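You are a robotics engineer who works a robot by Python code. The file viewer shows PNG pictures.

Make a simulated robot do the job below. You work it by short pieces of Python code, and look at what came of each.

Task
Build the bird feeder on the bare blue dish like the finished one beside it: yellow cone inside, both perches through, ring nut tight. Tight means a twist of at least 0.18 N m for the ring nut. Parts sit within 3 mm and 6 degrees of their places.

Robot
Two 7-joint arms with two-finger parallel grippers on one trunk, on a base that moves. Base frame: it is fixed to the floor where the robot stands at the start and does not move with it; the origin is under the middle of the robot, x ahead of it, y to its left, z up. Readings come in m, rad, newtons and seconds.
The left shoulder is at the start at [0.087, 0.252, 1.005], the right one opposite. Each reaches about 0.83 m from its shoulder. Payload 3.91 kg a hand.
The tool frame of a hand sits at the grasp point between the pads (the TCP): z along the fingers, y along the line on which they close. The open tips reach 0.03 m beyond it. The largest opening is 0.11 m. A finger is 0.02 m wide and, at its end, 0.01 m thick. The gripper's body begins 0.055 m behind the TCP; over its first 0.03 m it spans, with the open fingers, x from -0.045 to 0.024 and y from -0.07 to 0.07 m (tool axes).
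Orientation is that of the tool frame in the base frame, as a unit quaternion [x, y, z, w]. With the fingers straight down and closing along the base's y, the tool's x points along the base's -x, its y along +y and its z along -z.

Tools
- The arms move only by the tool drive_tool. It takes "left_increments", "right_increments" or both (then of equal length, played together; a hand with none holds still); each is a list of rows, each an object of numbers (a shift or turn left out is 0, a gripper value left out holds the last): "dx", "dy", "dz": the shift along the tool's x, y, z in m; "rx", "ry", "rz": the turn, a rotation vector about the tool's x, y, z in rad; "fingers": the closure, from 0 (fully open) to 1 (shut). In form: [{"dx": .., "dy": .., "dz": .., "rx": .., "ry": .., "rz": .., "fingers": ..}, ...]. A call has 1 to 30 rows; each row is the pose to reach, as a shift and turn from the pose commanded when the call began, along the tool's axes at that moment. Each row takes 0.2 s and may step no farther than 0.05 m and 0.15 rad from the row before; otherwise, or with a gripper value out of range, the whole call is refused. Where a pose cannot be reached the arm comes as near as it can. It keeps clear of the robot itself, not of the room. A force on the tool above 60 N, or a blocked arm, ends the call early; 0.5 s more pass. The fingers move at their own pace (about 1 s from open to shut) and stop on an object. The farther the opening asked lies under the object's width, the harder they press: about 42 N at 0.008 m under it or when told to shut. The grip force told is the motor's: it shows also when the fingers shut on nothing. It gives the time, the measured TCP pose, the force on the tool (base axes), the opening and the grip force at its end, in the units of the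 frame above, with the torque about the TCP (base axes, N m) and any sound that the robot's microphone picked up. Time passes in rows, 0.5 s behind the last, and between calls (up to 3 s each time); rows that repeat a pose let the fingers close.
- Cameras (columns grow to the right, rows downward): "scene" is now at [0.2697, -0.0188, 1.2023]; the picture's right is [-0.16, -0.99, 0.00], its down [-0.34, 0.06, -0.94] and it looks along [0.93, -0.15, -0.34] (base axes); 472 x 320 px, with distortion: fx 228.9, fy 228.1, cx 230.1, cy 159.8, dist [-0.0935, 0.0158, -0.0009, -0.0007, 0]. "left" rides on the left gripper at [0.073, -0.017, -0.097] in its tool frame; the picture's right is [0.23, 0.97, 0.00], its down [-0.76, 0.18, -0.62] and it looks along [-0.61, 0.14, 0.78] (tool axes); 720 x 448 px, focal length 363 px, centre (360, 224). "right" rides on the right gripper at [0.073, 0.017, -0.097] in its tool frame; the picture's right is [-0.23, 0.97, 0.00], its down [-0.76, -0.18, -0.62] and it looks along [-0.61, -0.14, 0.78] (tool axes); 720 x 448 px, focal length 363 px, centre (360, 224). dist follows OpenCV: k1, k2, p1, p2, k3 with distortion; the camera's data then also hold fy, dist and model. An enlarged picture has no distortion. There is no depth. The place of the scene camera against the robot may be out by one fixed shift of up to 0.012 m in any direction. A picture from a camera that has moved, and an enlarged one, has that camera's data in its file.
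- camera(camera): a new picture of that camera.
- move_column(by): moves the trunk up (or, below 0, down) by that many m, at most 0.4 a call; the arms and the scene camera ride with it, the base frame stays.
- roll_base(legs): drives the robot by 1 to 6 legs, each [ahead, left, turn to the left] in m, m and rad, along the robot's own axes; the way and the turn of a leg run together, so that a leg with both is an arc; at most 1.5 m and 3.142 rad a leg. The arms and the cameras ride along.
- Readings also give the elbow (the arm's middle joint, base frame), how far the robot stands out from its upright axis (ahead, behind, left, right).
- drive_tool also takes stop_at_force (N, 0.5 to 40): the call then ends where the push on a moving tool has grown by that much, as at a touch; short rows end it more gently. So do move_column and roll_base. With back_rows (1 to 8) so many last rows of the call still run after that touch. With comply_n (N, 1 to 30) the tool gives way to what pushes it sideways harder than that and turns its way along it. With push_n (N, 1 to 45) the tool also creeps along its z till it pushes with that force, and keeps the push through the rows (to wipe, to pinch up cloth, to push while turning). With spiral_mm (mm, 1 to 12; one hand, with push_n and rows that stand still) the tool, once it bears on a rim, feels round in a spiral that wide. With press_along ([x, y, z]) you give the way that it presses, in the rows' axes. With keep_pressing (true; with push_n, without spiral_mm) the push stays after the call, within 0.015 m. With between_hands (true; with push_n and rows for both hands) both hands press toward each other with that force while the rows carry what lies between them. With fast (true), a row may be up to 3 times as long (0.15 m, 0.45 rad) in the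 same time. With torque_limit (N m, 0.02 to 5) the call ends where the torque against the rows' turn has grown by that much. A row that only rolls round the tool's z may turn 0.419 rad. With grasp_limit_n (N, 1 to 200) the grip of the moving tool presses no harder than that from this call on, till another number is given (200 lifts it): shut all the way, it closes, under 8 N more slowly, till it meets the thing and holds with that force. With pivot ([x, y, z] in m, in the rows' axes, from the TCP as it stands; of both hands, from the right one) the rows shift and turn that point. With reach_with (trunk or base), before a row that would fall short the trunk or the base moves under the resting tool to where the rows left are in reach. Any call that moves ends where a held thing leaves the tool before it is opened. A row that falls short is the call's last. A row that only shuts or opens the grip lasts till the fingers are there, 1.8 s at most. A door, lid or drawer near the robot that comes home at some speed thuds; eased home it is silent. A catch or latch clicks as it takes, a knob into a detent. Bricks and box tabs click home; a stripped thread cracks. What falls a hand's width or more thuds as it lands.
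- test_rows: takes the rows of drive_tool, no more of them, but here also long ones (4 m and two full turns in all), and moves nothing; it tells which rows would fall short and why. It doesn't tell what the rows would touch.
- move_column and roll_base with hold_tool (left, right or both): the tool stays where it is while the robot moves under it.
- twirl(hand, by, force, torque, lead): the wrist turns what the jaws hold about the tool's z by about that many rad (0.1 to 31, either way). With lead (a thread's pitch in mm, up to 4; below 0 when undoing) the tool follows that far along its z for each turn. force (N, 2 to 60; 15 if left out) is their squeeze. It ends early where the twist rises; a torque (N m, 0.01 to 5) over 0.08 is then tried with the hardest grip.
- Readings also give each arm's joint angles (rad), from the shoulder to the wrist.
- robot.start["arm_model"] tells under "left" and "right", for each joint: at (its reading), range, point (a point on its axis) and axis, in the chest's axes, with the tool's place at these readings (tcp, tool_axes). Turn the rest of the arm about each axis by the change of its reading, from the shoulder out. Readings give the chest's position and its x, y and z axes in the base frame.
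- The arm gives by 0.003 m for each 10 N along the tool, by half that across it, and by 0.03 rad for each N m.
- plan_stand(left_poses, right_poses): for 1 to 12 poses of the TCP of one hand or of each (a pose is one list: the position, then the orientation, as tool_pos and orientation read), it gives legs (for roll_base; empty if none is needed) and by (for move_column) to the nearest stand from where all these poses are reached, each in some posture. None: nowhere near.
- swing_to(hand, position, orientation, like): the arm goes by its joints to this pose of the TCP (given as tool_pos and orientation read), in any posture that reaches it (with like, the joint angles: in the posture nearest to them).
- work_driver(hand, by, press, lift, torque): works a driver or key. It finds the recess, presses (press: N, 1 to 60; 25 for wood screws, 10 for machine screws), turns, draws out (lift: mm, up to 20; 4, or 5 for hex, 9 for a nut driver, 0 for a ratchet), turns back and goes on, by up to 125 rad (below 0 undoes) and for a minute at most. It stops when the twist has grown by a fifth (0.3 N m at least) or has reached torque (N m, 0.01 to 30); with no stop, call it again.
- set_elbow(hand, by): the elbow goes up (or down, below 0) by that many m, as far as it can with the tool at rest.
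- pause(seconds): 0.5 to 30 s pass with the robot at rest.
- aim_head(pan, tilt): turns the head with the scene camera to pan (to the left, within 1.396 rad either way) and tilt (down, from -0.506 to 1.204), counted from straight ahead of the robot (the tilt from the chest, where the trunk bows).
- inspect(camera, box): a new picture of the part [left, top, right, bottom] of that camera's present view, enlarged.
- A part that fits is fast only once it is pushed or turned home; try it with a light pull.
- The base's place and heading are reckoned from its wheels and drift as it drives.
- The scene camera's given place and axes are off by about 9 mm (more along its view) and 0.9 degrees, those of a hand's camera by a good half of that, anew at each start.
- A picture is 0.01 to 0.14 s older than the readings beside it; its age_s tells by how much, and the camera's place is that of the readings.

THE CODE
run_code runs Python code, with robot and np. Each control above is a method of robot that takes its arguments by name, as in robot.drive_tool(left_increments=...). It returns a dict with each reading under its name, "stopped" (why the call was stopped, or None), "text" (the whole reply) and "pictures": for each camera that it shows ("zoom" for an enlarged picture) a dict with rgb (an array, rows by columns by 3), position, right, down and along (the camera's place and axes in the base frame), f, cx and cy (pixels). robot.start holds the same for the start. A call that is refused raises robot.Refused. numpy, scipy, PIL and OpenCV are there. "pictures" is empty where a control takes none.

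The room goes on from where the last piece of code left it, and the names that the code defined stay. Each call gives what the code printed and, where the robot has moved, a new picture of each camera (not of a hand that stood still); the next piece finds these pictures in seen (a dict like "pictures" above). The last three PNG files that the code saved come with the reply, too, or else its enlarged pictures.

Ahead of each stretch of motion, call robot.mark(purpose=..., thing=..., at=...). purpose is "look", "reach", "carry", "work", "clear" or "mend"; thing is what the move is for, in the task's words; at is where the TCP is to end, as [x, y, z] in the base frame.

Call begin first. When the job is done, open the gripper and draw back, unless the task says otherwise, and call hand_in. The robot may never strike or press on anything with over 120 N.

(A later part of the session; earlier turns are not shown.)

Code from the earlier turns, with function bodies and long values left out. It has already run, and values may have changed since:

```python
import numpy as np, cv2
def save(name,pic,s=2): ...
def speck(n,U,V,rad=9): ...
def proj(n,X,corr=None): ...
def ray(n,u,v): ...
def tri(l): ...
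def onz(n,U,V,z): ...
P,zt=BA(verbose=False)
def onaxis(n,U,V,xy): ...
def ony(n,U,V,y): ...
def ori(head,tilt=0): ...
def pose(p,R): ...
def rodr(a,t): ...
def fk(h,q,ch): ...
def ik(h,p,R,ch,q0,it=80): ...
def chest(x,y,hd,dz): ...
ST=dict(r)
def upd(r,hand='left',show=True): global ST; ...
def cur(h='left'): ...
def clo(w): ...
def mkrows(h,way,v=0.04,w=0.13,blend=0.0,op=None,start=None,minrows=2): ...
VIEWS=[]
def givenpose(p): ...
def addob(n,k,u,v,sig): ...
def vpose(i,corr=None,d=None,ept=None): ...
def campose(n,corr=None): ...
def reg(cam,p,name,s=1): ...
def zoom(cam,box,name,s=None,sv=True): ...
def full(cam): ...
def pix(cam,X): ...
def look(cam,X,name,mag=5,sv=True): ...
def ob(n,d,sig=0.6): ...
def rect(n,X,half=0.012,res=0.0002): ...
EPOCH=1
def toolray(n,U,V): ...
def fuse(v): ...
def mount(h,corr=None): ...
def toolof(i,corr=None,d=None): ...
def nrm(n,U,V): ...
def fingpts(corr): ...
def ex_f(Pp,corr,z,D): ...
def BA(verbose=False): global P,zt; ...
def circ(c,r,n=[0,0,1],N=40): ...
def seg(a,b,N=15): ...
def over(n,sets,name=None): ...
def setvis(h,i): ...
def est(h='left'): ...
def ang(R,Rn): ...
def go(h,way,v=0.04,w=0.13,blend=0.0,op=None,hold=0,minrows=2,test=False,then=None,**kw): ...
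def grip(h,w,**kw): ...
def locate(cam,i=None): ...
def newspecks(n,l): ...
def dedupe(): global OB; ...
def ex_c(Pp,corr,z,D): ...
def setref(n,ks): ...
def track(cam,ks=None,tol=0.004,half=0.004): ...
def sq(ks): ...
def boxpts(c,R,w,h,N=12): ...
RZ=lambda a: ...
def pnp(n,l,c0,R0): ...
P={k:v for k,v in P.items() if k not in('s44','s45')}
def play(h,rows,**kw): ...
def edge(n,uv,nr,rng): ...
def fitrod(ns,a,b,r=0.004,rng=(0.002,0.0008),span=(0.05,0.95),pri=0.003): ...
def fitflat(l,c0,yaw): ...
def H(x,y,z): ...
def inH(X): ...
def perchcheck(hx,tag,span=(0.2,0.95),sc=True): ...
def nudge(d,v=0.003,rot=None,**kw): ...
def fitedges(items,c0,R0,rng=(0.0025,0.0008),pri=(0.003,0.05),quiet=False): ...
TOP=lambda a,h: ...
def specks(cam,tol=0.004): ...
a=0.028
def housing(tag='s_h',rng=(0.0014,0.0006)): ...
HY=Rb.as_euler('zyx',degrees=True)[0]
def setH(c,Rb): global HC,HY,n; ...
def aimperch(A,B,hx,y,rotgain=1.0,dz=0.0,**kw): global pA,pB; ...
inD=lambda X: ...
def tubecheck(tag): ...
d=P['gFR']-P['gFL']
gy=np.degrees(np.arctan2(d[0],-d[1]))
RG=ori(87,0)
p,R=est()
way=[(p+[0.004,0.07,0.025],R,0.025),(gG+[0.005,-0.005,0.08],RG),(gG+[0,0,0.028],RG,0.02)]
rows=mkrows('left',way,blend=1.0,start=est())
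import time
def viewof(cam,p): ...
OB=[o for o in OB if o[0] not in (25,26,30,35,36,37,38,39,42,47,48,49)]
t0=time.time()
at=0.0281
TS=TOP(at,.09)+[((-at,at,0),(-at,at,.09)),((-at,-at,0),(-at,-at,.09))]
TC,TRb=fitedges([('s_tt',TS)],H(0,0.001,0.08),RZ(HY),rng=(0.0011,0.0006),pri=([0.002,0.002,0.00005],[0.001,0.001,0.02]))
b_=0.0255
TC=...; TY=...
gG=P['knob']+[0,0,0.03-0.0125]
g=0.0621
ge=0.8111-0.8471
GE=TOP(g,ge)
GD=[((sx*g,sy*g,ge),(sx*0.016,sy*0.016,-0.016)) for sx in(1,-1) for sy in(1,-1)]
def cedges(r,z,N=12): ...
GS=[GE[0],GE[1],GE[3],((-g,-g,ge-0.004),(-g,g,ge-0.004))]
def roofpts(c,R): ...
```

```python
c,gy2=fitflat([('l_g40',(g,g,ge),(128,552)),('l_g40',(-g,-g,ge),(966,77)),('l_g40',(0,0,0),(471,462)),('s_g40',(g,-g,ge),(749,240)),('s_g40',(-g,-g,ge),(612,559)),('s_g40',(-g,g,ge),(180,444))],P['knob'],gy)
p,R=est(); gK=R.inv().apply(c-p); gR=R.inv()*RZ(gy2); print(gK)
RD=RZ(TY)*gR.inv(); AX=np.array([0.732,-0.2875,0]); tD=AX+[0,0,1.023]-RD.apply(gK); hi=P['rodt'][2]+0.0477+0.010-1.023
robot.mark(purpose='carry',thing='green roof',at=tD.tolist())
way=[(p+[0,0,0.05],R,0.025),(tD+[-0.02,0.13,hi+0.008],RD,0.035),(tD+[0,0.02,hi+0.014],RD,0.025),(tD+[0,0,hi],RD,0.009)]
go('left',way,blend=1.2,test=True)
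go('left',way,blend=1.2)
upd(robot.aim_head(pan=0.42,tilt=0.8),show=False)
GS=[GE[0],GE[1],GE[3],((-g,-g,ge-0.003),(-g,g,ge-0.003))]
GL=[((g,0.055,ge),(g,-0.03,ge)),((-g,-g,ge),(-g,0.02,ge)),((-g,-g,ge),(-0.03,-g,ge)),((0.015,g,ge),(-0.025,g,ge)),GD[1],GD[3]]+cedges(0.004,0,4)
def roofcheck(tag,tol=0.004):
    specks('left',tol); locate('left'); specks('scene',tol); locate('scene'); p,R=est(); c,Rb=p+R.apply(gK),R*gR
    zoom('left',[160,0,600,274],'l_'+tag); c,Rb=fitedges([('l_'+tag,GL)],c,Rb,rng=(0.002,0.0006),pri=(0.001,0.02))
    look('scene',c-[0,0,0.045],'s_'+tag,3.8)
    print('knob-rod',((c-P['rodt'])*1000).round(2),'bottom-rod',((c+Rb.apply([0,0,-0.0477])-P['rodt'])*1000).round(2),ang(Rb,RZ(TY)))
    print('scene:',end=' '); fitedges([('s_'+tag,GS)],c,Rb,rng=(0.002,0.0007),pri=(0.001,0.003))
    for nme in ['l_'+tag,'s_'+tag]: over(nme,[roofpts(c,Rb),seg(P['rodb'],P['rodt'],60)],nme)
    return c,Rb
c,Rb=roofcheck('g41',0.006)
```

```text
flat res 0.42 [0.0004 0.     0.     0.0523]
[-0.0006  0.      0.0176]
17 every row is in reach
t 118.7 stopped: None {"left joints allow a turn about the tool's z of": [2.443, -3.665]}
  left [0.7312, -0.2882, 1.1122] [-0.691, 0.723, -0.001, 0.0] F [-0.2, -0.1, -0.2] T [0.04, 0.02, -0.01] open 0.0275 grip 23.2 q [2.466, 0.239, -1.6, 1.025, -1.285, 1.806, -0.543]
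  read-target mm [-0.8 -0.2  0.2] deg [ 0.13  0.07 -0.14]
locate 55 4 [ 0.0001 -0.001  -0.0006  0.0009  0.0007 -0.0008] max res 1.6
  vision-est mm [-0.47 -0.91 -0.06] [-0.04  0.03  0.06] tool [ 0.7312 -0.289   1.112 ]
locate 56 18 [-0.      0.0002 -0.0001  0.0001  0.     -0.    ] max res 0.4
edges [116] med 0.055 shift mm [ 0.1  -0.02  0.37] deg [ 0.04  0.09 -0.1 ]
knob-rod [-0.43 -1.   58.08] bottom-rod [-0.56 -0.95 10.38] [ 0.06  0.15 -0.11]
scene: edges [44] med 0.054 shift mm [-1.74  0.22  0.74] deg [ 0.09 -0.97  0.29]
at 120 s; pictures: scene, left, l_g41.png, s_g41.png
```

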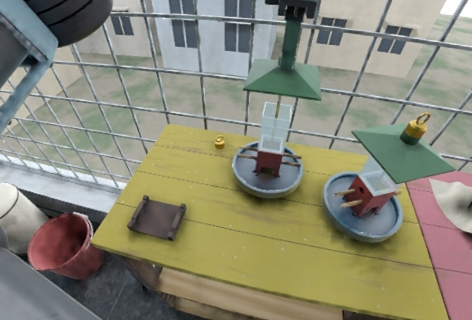

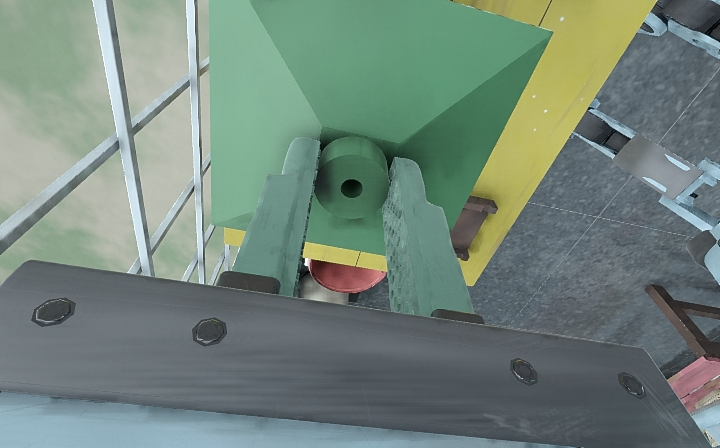

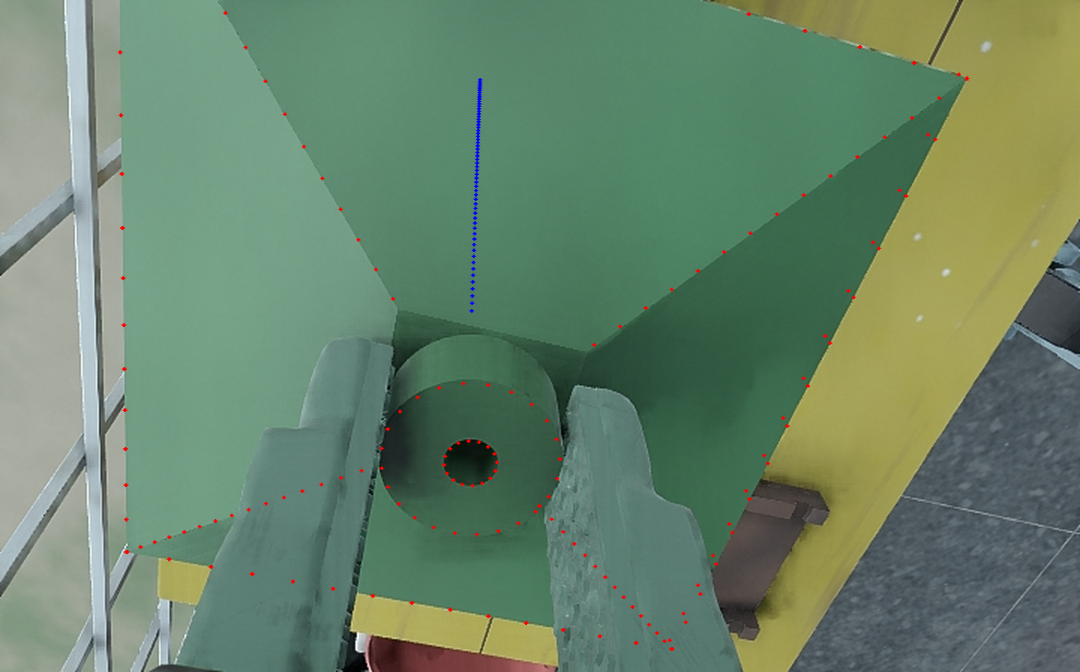

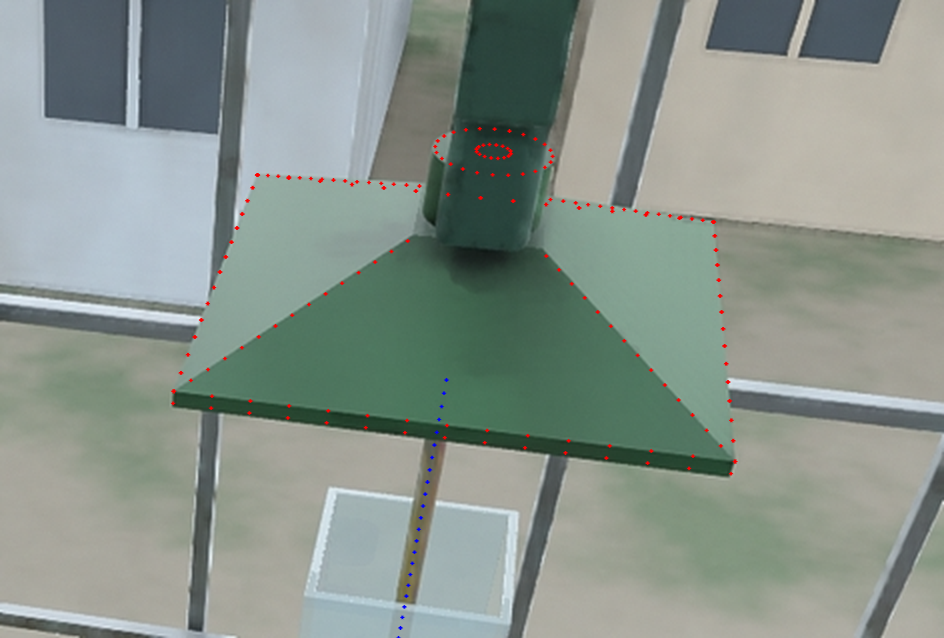

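```python
r=nudge([0.3,0.5,-8],v=0.003,stop_at_force=4)
c,Rb=roofcheck('g42'); e=(c+Rb.apply([0,0,-0.0477])-P['rodt'])*1000-[0.2,0.2,0]
if np.linalg.norm(e[:2])<0.8 and not r['stopped']:
    r=nudge([-0.4*e[0],-0.4*e[1],-e[2]-50.5],v=0.005,stop_at_force=4)
    c,Rb=roofcheck('g42')
```

```text
t 121.1 stopped: None {"left joints allow a turn about the tool's z of": [2.443, -3.665]}
  left [0.7313, -0.2873, 1.1033] [-0.692, 0.722, -0.002, -0.001] F [-0.1, -0.4, -0.2] T [0.03, 0.01, -0.01] open 0.0275 grip 23.8 q [2.454, 0.255, -1.602, 1.052, -1.29, 1.791, -0.532]
  read-target mm [-0.2  1.2 -0.7] deg [-0.06  0.01  0.04]
locate 57 5 [-0.0001 -0.0001 -0.0003  0.0002 -0.0006  0.0001] max res 0.6
  vision-est mm [ 0.38  0.87 -0.82] [0.03 0.05 0.02] tool [ 0.7318 -0.2872  1.103 ]
locate 58 18 [-0.      0.0003 -0.0002  0.0001  0.      0.    ] max res 0.5
edges [116] med 0.054 shift mm [ 0.1  -0.01  0.37] deg [ 0.04  0.09 -0.11]
knob-rod [ 0.17  0.77 49.01] bottom-rod [-0.01  0.83  1.31] [ 0.07  0.21 -0.08]
scene: edges [44] med 0.048 shift mm [-2.39  0.21  0.66] deg [ 0.04 -0.71  0.14]
t 123.8 stopped: None {"left joints allow a turn about the tool's z of": [2.443, -3.84]}
  left [0.7315, -0.2874, 1.0516] [-0.691, 0.723, -0.001, 0.0] F [0.5, 0.0, -1.4] T [-0.02, 0.06, 0.0] open 0.0275 grip 24.0 q [2.379, 0.295, -1.623, 1.154, -1.33, 1.707, -0.489]
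  read-target mm [-0.4  0.1  0.5] deg [ 0.1  -0.05 -0.16]
locate 59 8 [ 0.0005 -0.0004 -0.0009  0.001  -0.0002 -0.0006] max res 1.5
  vision-est mm [-0.22 -0.77  1.13] [-0.03  0.02  0.02] tool [ 0.7315 -0.2882  1.0524]
locate 60 18 [-0.      0.0003 -0.0001  0.     -0.      0.    ] max res 0.4
edges [104] med 0.087 shift mm [-0.8   0.29  0.6 ] deg [-0.25 -0.79  0.02]
knob-rod [-1.03  0.09 -1.28] bottom-rod [ -0.47  -0.08 -48.97] [-0.2  -0.67 -0.02]
scene: edges [45] med 0.024 shift mm [-0.86 -0.16 -0.11] deg [ 0.25  0.42 -0.15]
at 124 s; pictures: scene, left, l_g42.png, s_g42.png
```

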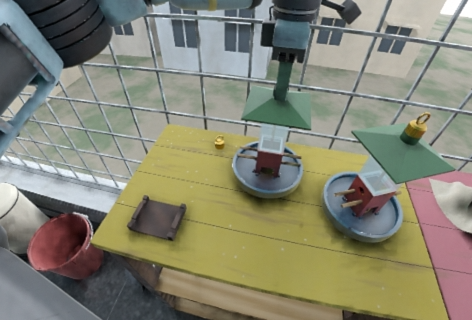

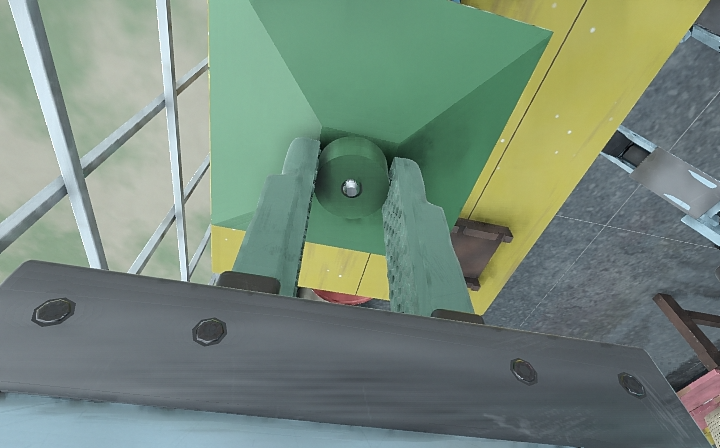

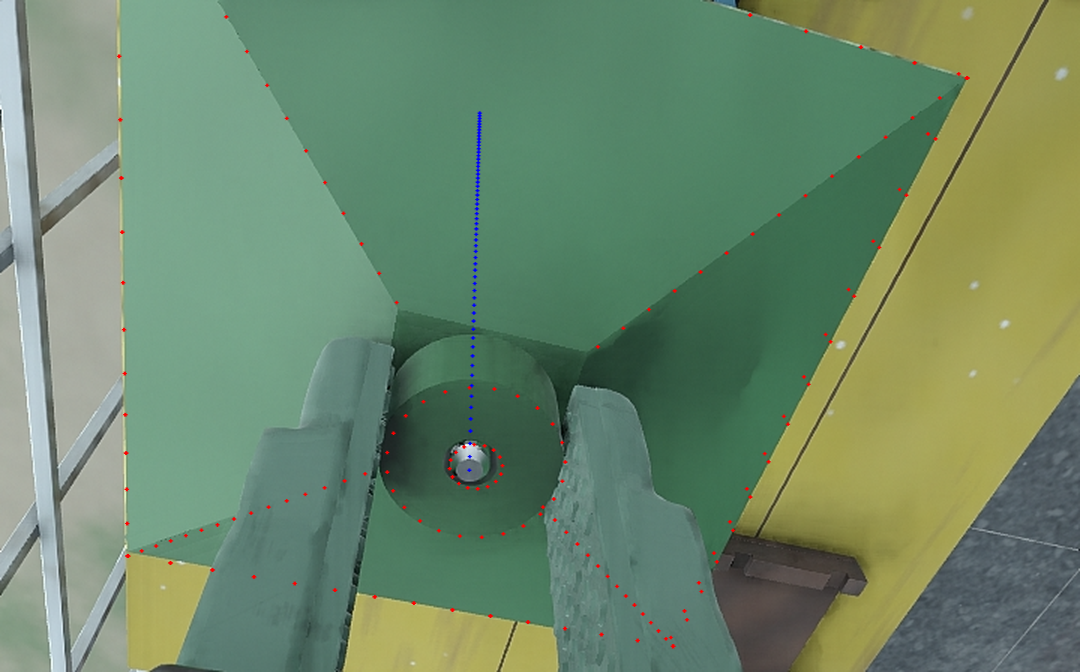

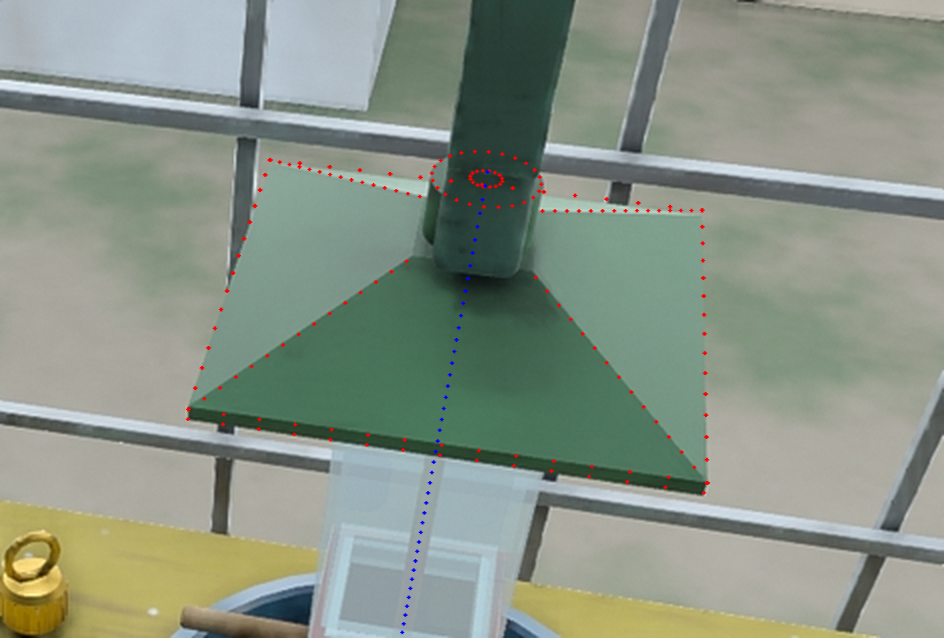

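```python
r=nudge([0.2,0.05,-13],v=0.002,stop_at_force=5,hold=2)
def roofcheck2(tag):
    specks('left'); locate('left'); specks('scene'); locate('scene'); p,R=est(); c,Rb=p+R.apply(gK),R*gR
    print('knob',c,'knob-rod',((c-P['rodt'])*1000).round(2),ang(Rb,RZ(TY)))
    look('left',c,'l_'+tag,5); look('scene',c-[0,0,0.065],'s_'+tag,3.5)
    for nme in ['l_'+tag,'s_'+tag]: over(nme,[roofpts(c,Rb),seg(P['rodb'],P['rodt'],60),boxpts(TC-[0,0,0.09],RZ(TY),0.056,0.09)],nme)
    return c,Rb
c,Rb=roofcheck2('g43')
```

```text
t 125.4 stopped: stopped in row 6 (left hand): the force on the tool changed by as much as was asked; the commanded pose now lies on the row's line, as far along as the tool got {"left joints allow a turn about the tool's z of": [2.443, -3.84], 'stopped in row 6 (left hand)': "the force on the tool changed by as much as was asked; the commanded pose now lies on the row's line, as far along as the tool got"}
  left [0.7321, -0.2883, 1.0493] [-0.691, 0.723, -0.003, 0.0] F [0.2, -0.5, 0.0] T [-0.01, -0.03, -0.02] open 0.0275 grip 23.6 q [2.374, 0.298, -1.623, 1.159, -1.333, 1.702, -0.487]
  read-target mm [ 0.4 -0.1  9.9] deg [-0.09 -0.2  -0.1 ]
locate 61 9 [-0.0002 -0.0007  0.      0.      0.      0.0008] max res 3.6
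  vision-est mm [ 0.14  0.65 -0.45] [0.06 0.13 0.12] tool [ 0.7322 -0.2876  1.0488]
locate 62 18 [-0.0001  0.0002  0.      0.      0.      0.    ] max res 0.4
knob [ 0.7323 -0.2871  1.0312] knob-rod [ 0.49  0.35 -5.46] [ 0.02  0.04 -0.02]
at 125 s; pictures: scene, l_g43.png, s_g43.png
```

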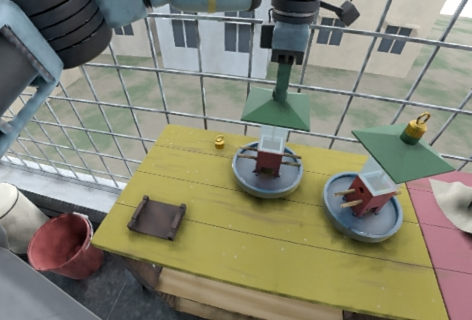

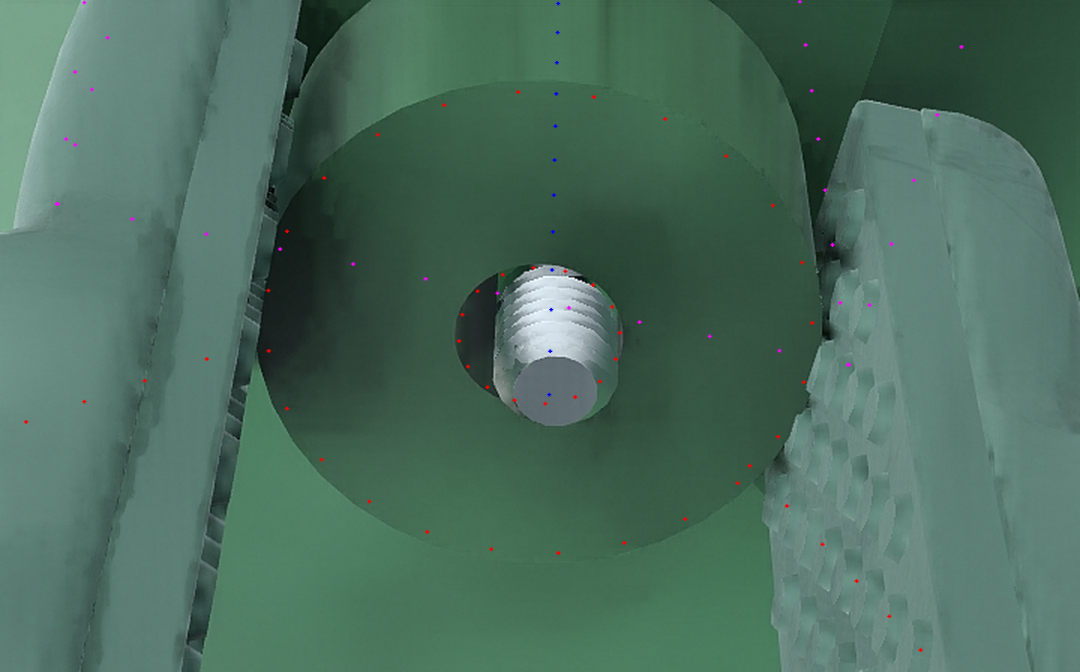

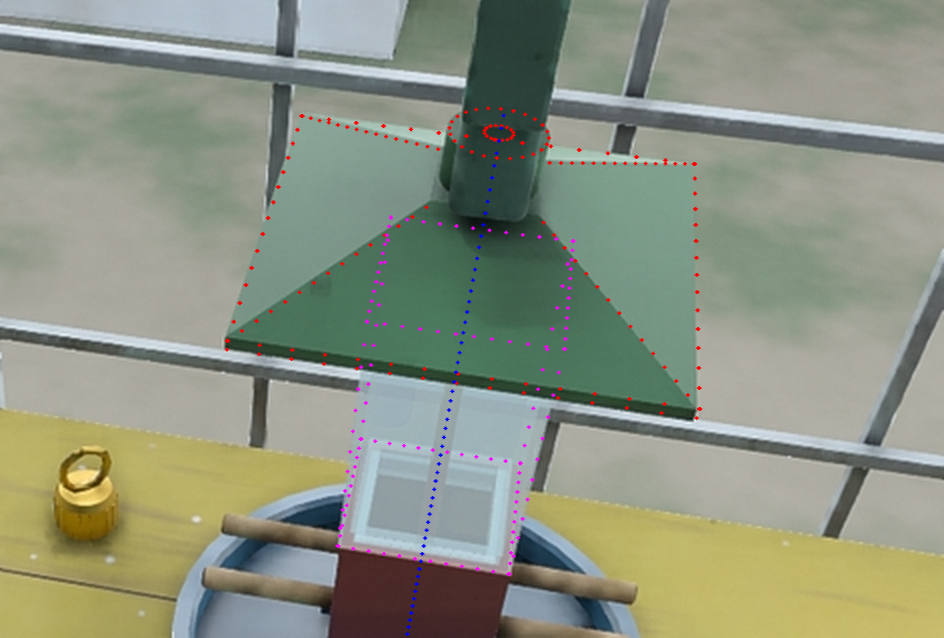

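```python
r=nudge([-0.45,-0.2,0.1],v=0.001)
c,Rb=roofcheck2('g44')
```

```text
t 126.1 stopped: None {"left joints allow a turn about the tool's z of": [2.443, -3.84]}
  left [0.7311, -0.2876, 1.0488] [-0.691, 0.723, -0.001, 0.0] F [0.3, -0.6, -0.8] T [0.01, 0.02, -0.02] open 0.0275 grip 23.7 q [2.375, 0.298, -1.623, 1.161, -1.333, 1.703, -0.485]
  read-target mm [-0.7  0.2 -0.1] deg [ 0.11  0.03 -0.12]
locate 63 8 [-0.0002 -0.0004 -0.0003  0.0009  0.0001 -0.0006] max res 0.9
  vision-est mm [-0.06  0.11  0.26] [-0.01  0.    0.06] tool [ 0.7315 -0.2876  1.0492]
locate 64 18 [ 0.      0.0003 -0.0001  0.     -0.      0.    ] max res 0.5
knob [ 0.7315 -0.2871  1.0315] knob-rod [-0.26  0.38 -5.16] [ 0.06  0.06 -0.02]
at 126 s; pictures: scene, l_g44.png, s_g44.png
```

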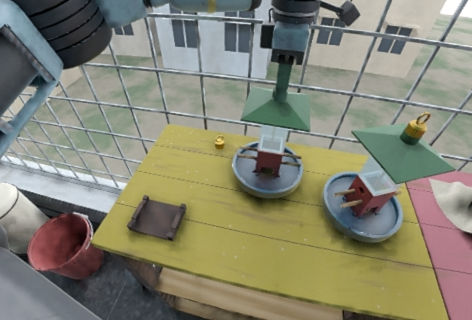

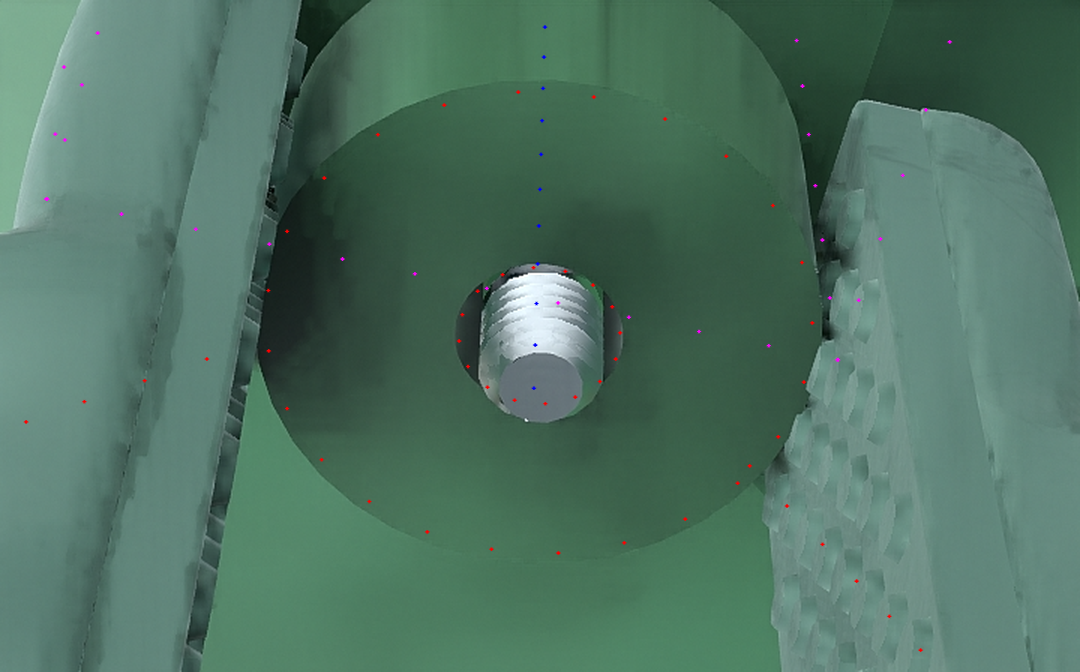

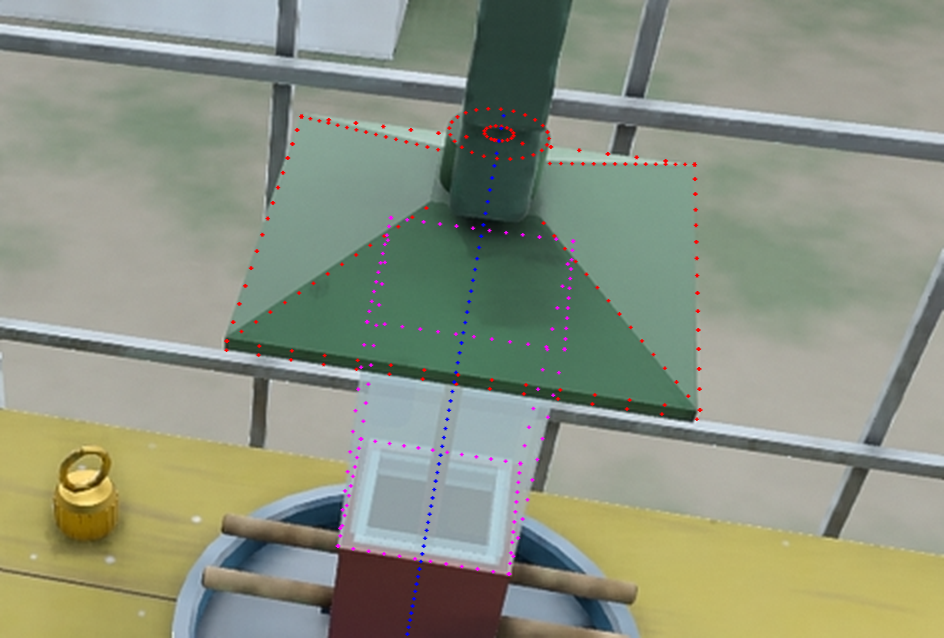

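```python
p,R=est()
r=go('left',[(p+[0,-0.00025,0],R,0.0003),(p+[0,-0.00025,-0.0095],R,0.0015)],stop_at_force=6,hold=2)
c,Rb=roofcheck2('g45')
```

```text
t 128.5 stopped: None {'left_mean force': [-0.04, 0.53, 1.75], 'right_mean force': [-0.17, 0.04, 0.15], "left joints allow a turn about the tool's z of": [2.443, -3.491]}
  left [0.7323, -0.2878, 1.0412] [-0.692, 0.722, -0.004, -0.001] F [0.0, -0.4, 2.1] T [-0.05, -0.06, -0.04] open 0.0275 grip 23.5 q [2.361, 0.302, -1.625, 1.171, -1.34, 1.688, -0.482]
  read-target mm [0.8 0.1 1.5] deg [-0.26 -0.14  0.04]
locate 65 10 [ 0.0006 -0.0007 -0.0011  0.0003 -0.0004  0.0012] max res 1.8
  vision-est mm [ 0.15 -0.48  1.39] [-0.11  0.02  0.02] tool [ 0.7319 -0.2883  1.0416]
locate 66 18 [-0.      0.0002 -0.0002  0.0001 -0.     -0.    ] max res 0.4
knob [ 0.732  -0.2879  1.0239] knob-rod [  0.19  -0.39 -12.73] [-0.18  0.    0.02]
at 129 s; pictures: scene, left, l_g45.png, s_g45.png
```

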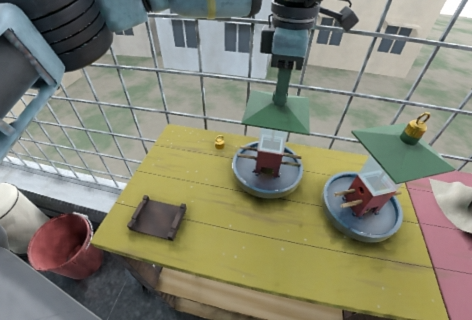

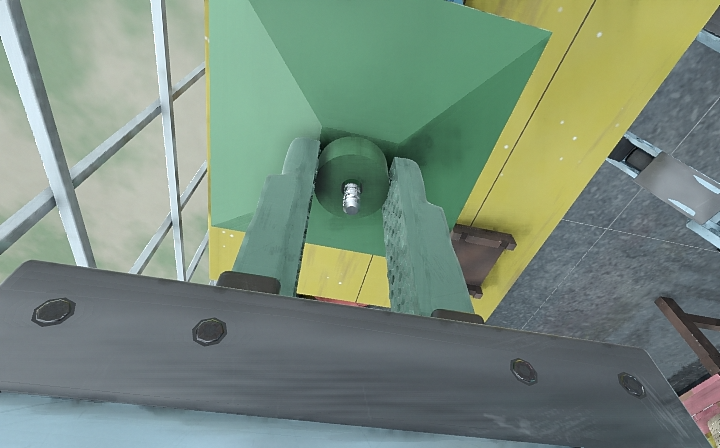

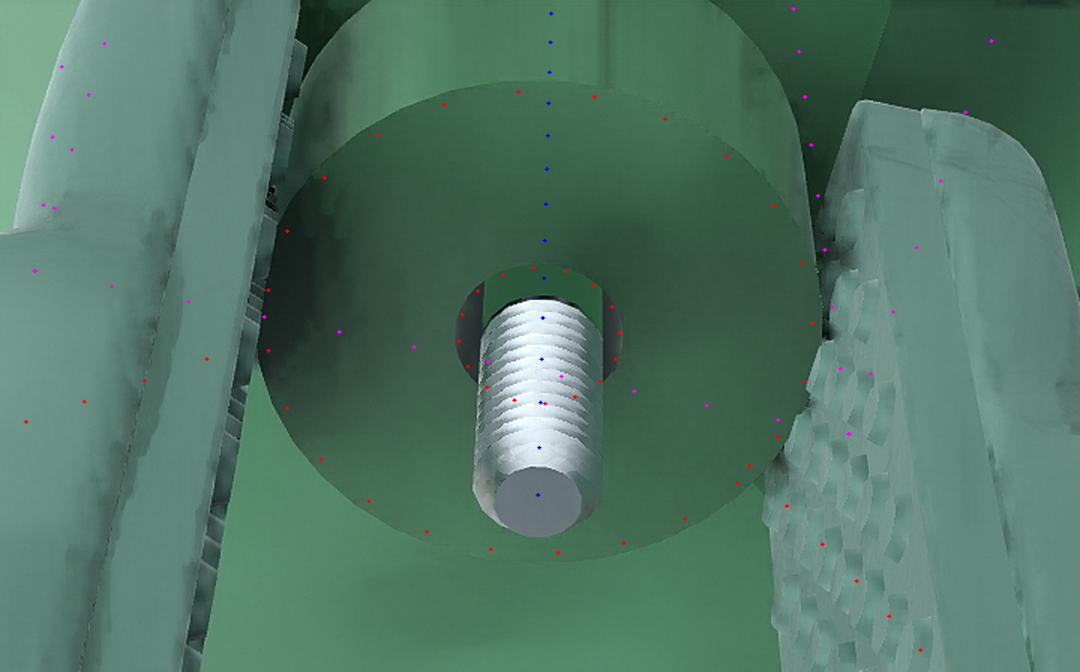

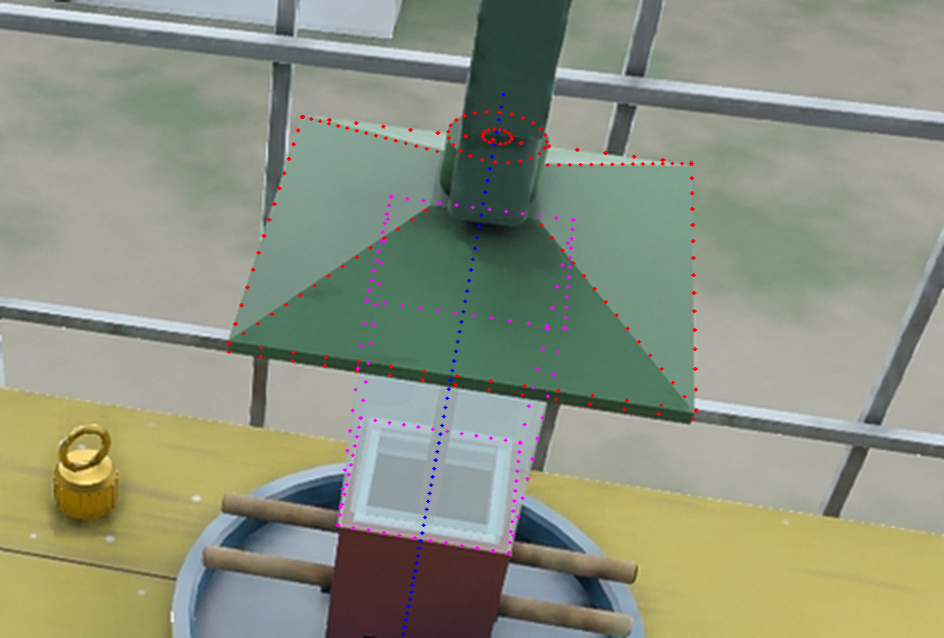

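```python
N=tri([('l_p16',210/1.5,342/1.5),('s_g40',715/2,113/2),('l_nut2',127/1.5,158/1.5)]); print(N,N[2]-zt)
def nutpts(b,ax=np.array([0,0,1.])): return [circ(b,0.014,ax,30),circ(b+0.015*ax,0.014,ax,30),circ(b+0.018*ax,0.011,ax,30)]
NB=np.array([N[0],N[1],zt])
look('scene',N,'s_n45',9)
for nme in ['l_nut16','s_n45']: over(nme,nutpts(NB))
mc=(P['mA']+P['mC'])/2; d=P['mA']-P['mB']; my=np.degrees(np.arctan2(d[1],d[0])); print(mc,my)
look('scene',[mc[0],mc[1],1.01],'s_m45',3.8); over('s_m45',[roofpts(np.array([mc[0],mc[1],1.0234]),RZ(my))]+nutpts(np.array([mc[0],mc[1],1.0234])))
```

```text
[ 0.8013 -0.1509  0.8166] 0.017234389229357605
[ 0.6579 -0.5062  0.8934] 22.205260706550447
at 129 s; pictures: s_n45_o.png, s_m45.png, s_m45_o.png
```

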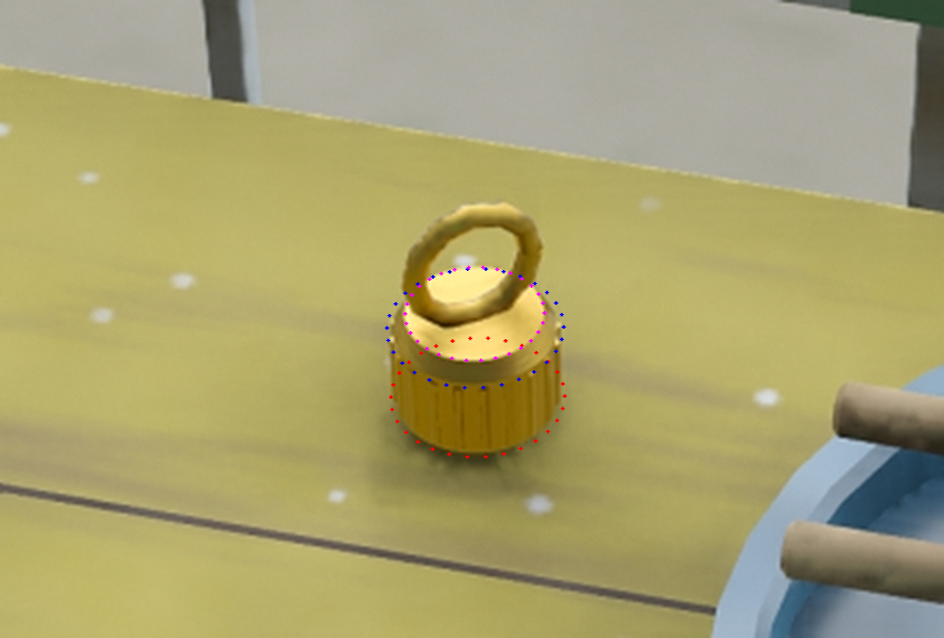

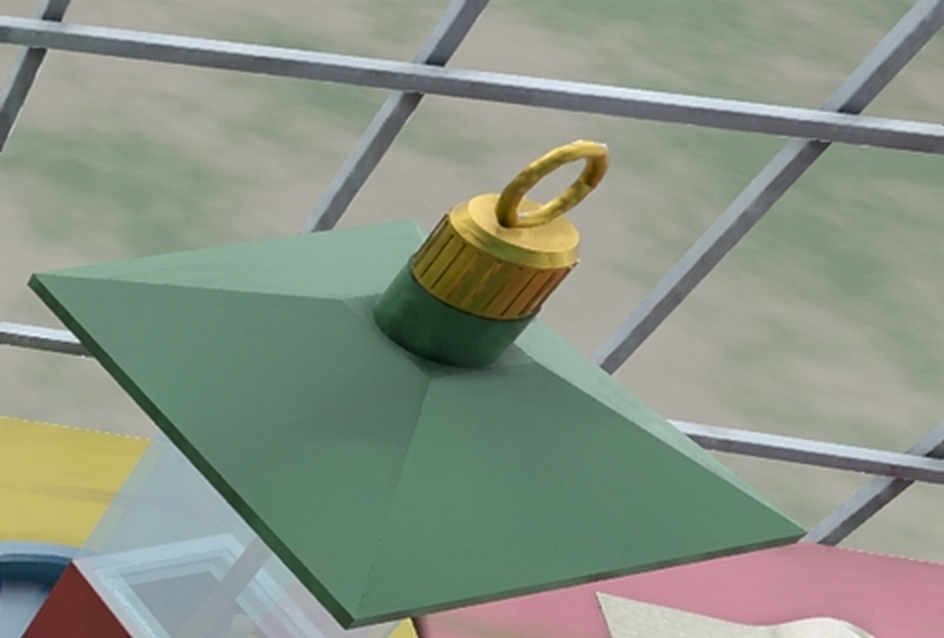

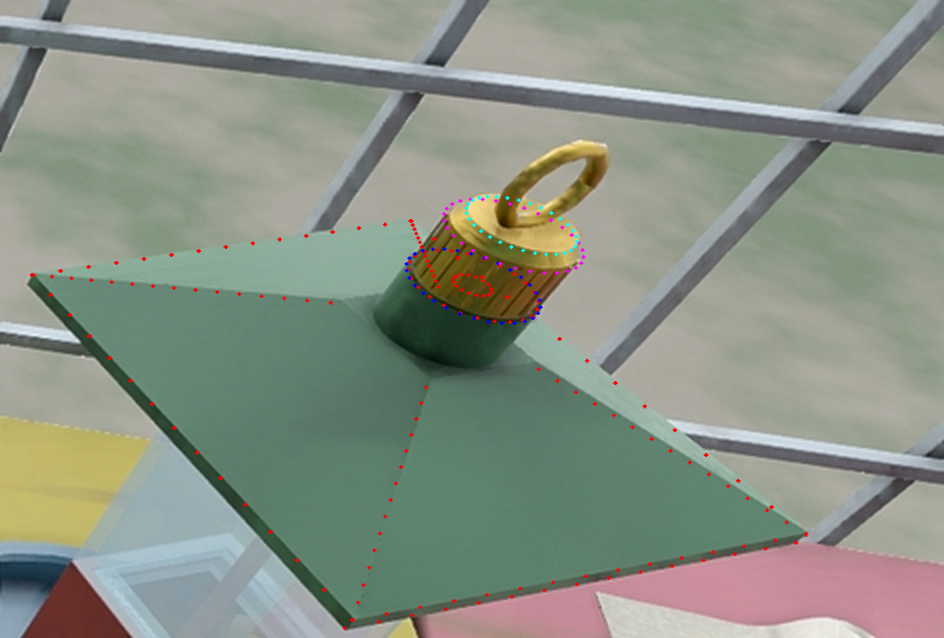

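```python
for qa in [(377,152),(793,141),(322,577),(712,557)]:
    for qb in [(78,190),(675,290)]:
        X=tri([('rod0',qa[0]/2,qa[1]/2),('rod2',qb[0]/2,qb[1]/2)]); print(qa,qb,X,np.linalg.norm(proj('rod0',X)*2-qa).round(1))
RN=ori(112,0); gN=NB+[0,0,0.0325]; p,R=est()
way=[(p+[0,0,0.05],R,0.02),(p+[0.04,0.14,0.04],ori(100,0)),(gN+[0,0.02,0.12],RN),(gN+[0,0,0.045],RN,0.025)]
go('left',way,blend=1.0,op=0.046,test=True); go('left',[(gN,RN)],test=True)
```

```text
(377, 152) (78, 190) [ 0.678  -0.2311  1.0507] 55.1
(377, 152) (675, 290) [ 0.885  -0.3429  0.9621] 1.6
(793, 141) (78, 190) [ 0.5715 -0.239   1.0948] 108.4
(793, 141) (675, 290) [ 0.6682 -0.3119  1.0529] 54.6
(322, 577) (78, 190) [ 0.6511 -0.22    1.0195] 275.6
(322, 577) (675, 290) [ 0.8232 -0.3179  0.9256] 226.6
(712, 557) (78, 190) [ 0.5607 -0.2302  1.0672] 317.5
(712, 557) (675, 290) [ 0.6504 -0.2995  1.0177] 266.0
15 every row is in reach
9 every row is in reach
at 129 s; pictures: scene
```

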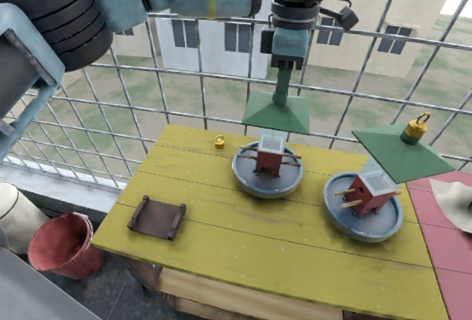

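```python
RN=ori(106,0); p,R=est()
robot.mark(purpose='clear',thing='green roof',at=(p+[0,0,0.045]).tolist())
grip('left',0.044)
robot.mark(purpose='reach',thing='ring nut',at=gN.tolist())
way=[(p+[0,0,0.045],R,0.02),(p+[0.04,0.14,0.03],ori(100,0)),(gN+[-0.005,0.018,0.12],RN),(gN+[0,0.003,0.04],RN,0.022)]
go('left',way,blend=1.0,op=0.044)
specks('left'); locate('left'); print((est()[0]-gN)*1000,ang(est()[1],RN)); specks('scene'); locate('scene')
look('left',N,'l_n46',3.5); over('l_n46',nutpts(NB),'l_n46')
look('scene',[0.76,-0.23,0.94],'s_n46',2)
```

```text
t 129.3 stopped: None {'left_mean force': [-0.22, 0.06, 0.69], 'right_mean force': [-0.16, -0.14, 0.18], "left joints allow a turn about the tool's z of": [2.443, -3.491]}
  left [0.7297, -0.2874, 1.039] [-0.692, 0.722, -0.004, -0.001] F [0.6, -0.5, -0.3] T [-0.01, 0.03, 0.0] open 0.0442 grip 0.0 q [2.36, 0.304, -1.627, 1.18, -1.342, 1.686, -0.476]
t 132.8 stopped: None {"left joints allow a turn about the tool's z of": [2.443, -3.491]}
  left [0.801, -0.1475, 0.871] [0.797, -0.604, -0.001, -0.002] F [0.8, -0.5, -0.2] T [0.03, -0.01, -0.02] open 0.0442 grip 0.0 q [2.105, 0.572, -1.728, 1.18, -1.503, 1.442, -0.438]
  read-target mm [-0.3  0.4 -0.9] deg [ 0.25 -0.05 -0.31]
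locate 67 6 [ 0.0003 -0.0007 -0.0008 -0.      0.0004  0.0008] max res 1.4
  vision-est mm [-0.32  0.3  -0.3 ] [ 0.09  0.12 -0.14] tool [ 0.8009 -0.1474  0.8713]
[-0.4113  3.4261 39.3941] [ 0.21  0.1  -0.29]
locate 68 19 [ 0.      0.0002 -0.0001  0.     -0.     -0.    ] max res 0.4
at 133 s; pictures: scene, left, l_n46.png, s_n46.png
```

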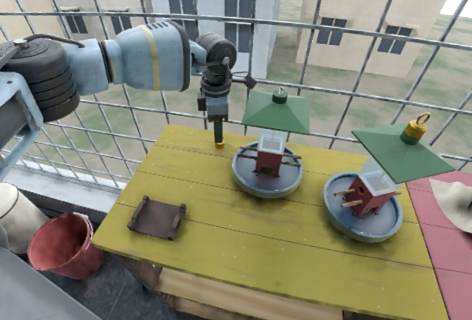

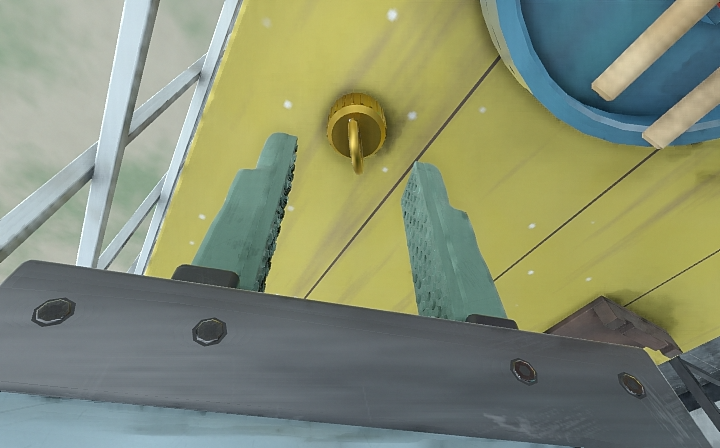

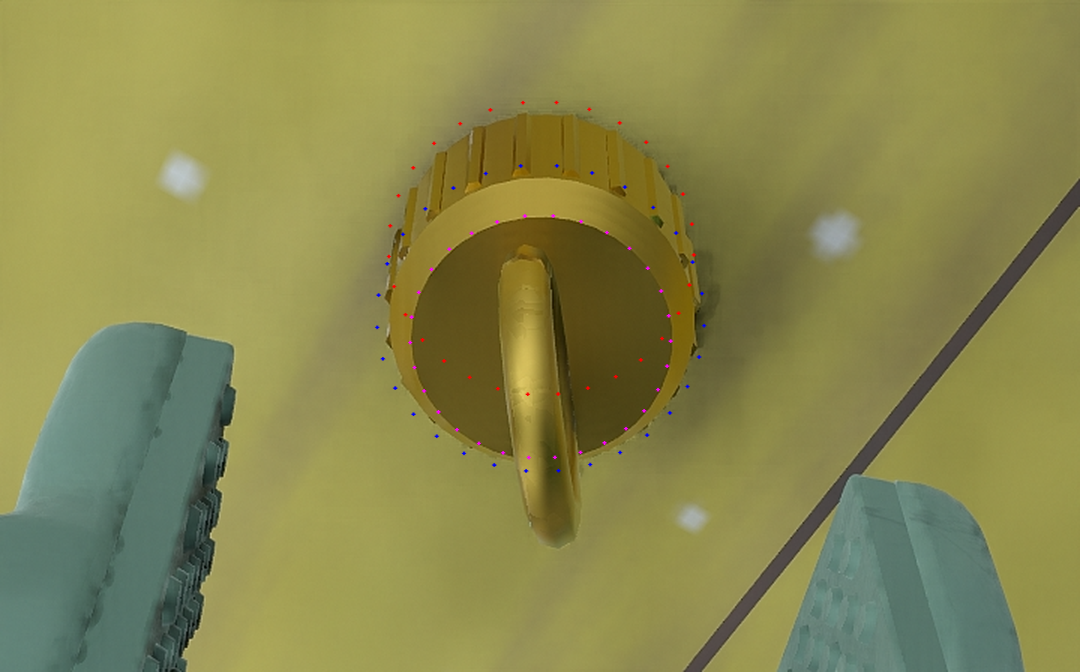

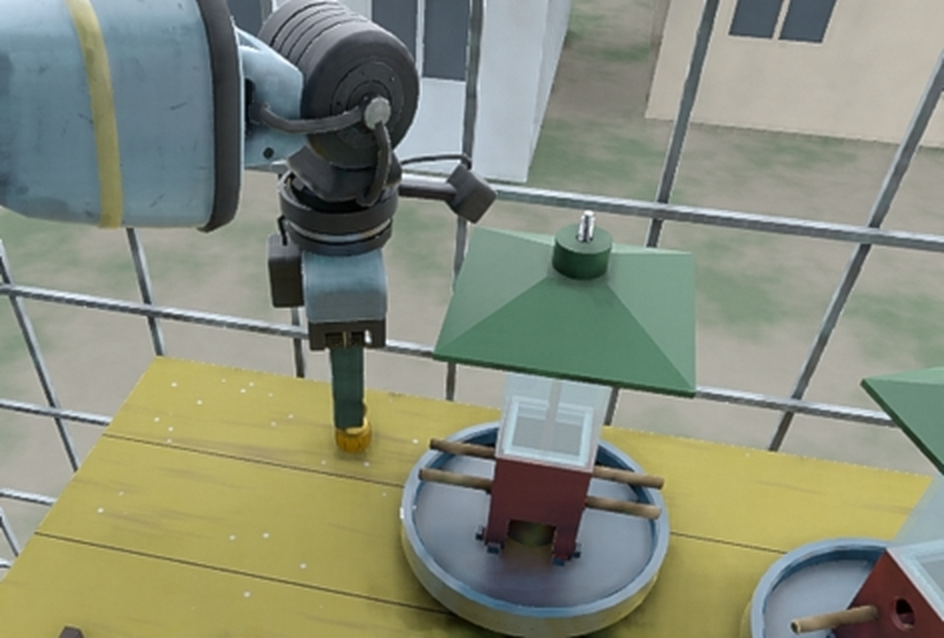

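```python
def nutpts(b,ax=np.array([0,0,1.])): return [circ(b,0.013,ax,30),circ(b+0.015*ax,0.013,ax,30),circ(b+0.018*ax,0.011,ax,30)]
N=onz('l_n46',542,342,zt+0.018); print(N,NB); NB=np.array([N[0],N[1],zt]); gN=NB+[0,0,0.0325]
go('left',[(gN,RN)],v=0.011,op=0.037)
grip('left',0.0,grasp_limit_n=20)
specks('left'); locate('left'); print((est()[0]-gN)*1000,ang(est()[1],RN))
look('left',N,'l_n47',3.5); over('l_n47',nutpts(NB),'l_n47')
specks('scene'); locate('scene'); look('scene',[0.732,-0.288,1.01],'s_top47',4); over('s_top47',[roofpts(np.array([0.7317,-0.2875,1.0234]),RZ(TY)),P['rodt']],'s_top47')
```

```text
[ 0.8012 -0.1509  0.8174] [ 0.8013 -0.1509  0.7994]
t 134.5 stopped: None {"left joints allow a turn about the tool's z of": [2.443, -3.491]}
  left [0.8019, -0.1501, 0.8326] [0.801, -0.599, -0.001, 0.0] F [0.2, -0.4, -0.2] T [0.02, 0.01, 0.0] open 0.0374 grip 0.1 q [2.04, 0.546, -1.738, 1.138, -1.529, 1.381, -0.44]
  read-target mm [0.7 0.8 0.7] deg [0.07 0.09 0.42]
t 135.6 stopped: None {'left_mean force': [0.14, -0.31, 0.21], 'right_mean force': [0.26, 0.02, -0.02], "left joints allow a turn about the tool's z of": [2.443, -3.491]}
  left [0.802, -0.1501, 0.8325] [0.801, -0.599, -0.001, 0.0] F [-0.7, 0.8, 0.2] T [-0.02, 0.0, 0.01] open 0.0247 grip 20.1 q [2.04, 0.546, -1.738, 1.138, -1.529, 1.381, -0.44]
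locate 69 4 [ 0.0001 -0.0006 -0.     -0.     -0.0015 -0.0001] max res 1.5
  vision-est mm [ 0.88 -0.25 -0.13] [0.1  0.05 0.06] tool [ 0.8023 -0.1509  0.832 ]
[1.138  0.0275 0.1226] [0.14 0.09 0.27]
locate 70 18 [ 0.      0.0002 -0.0002  0.0001 -0.      0.    ] max res 0.4
at 136 s; pictures: scene, left, l_n47.png, s_top47.png
```

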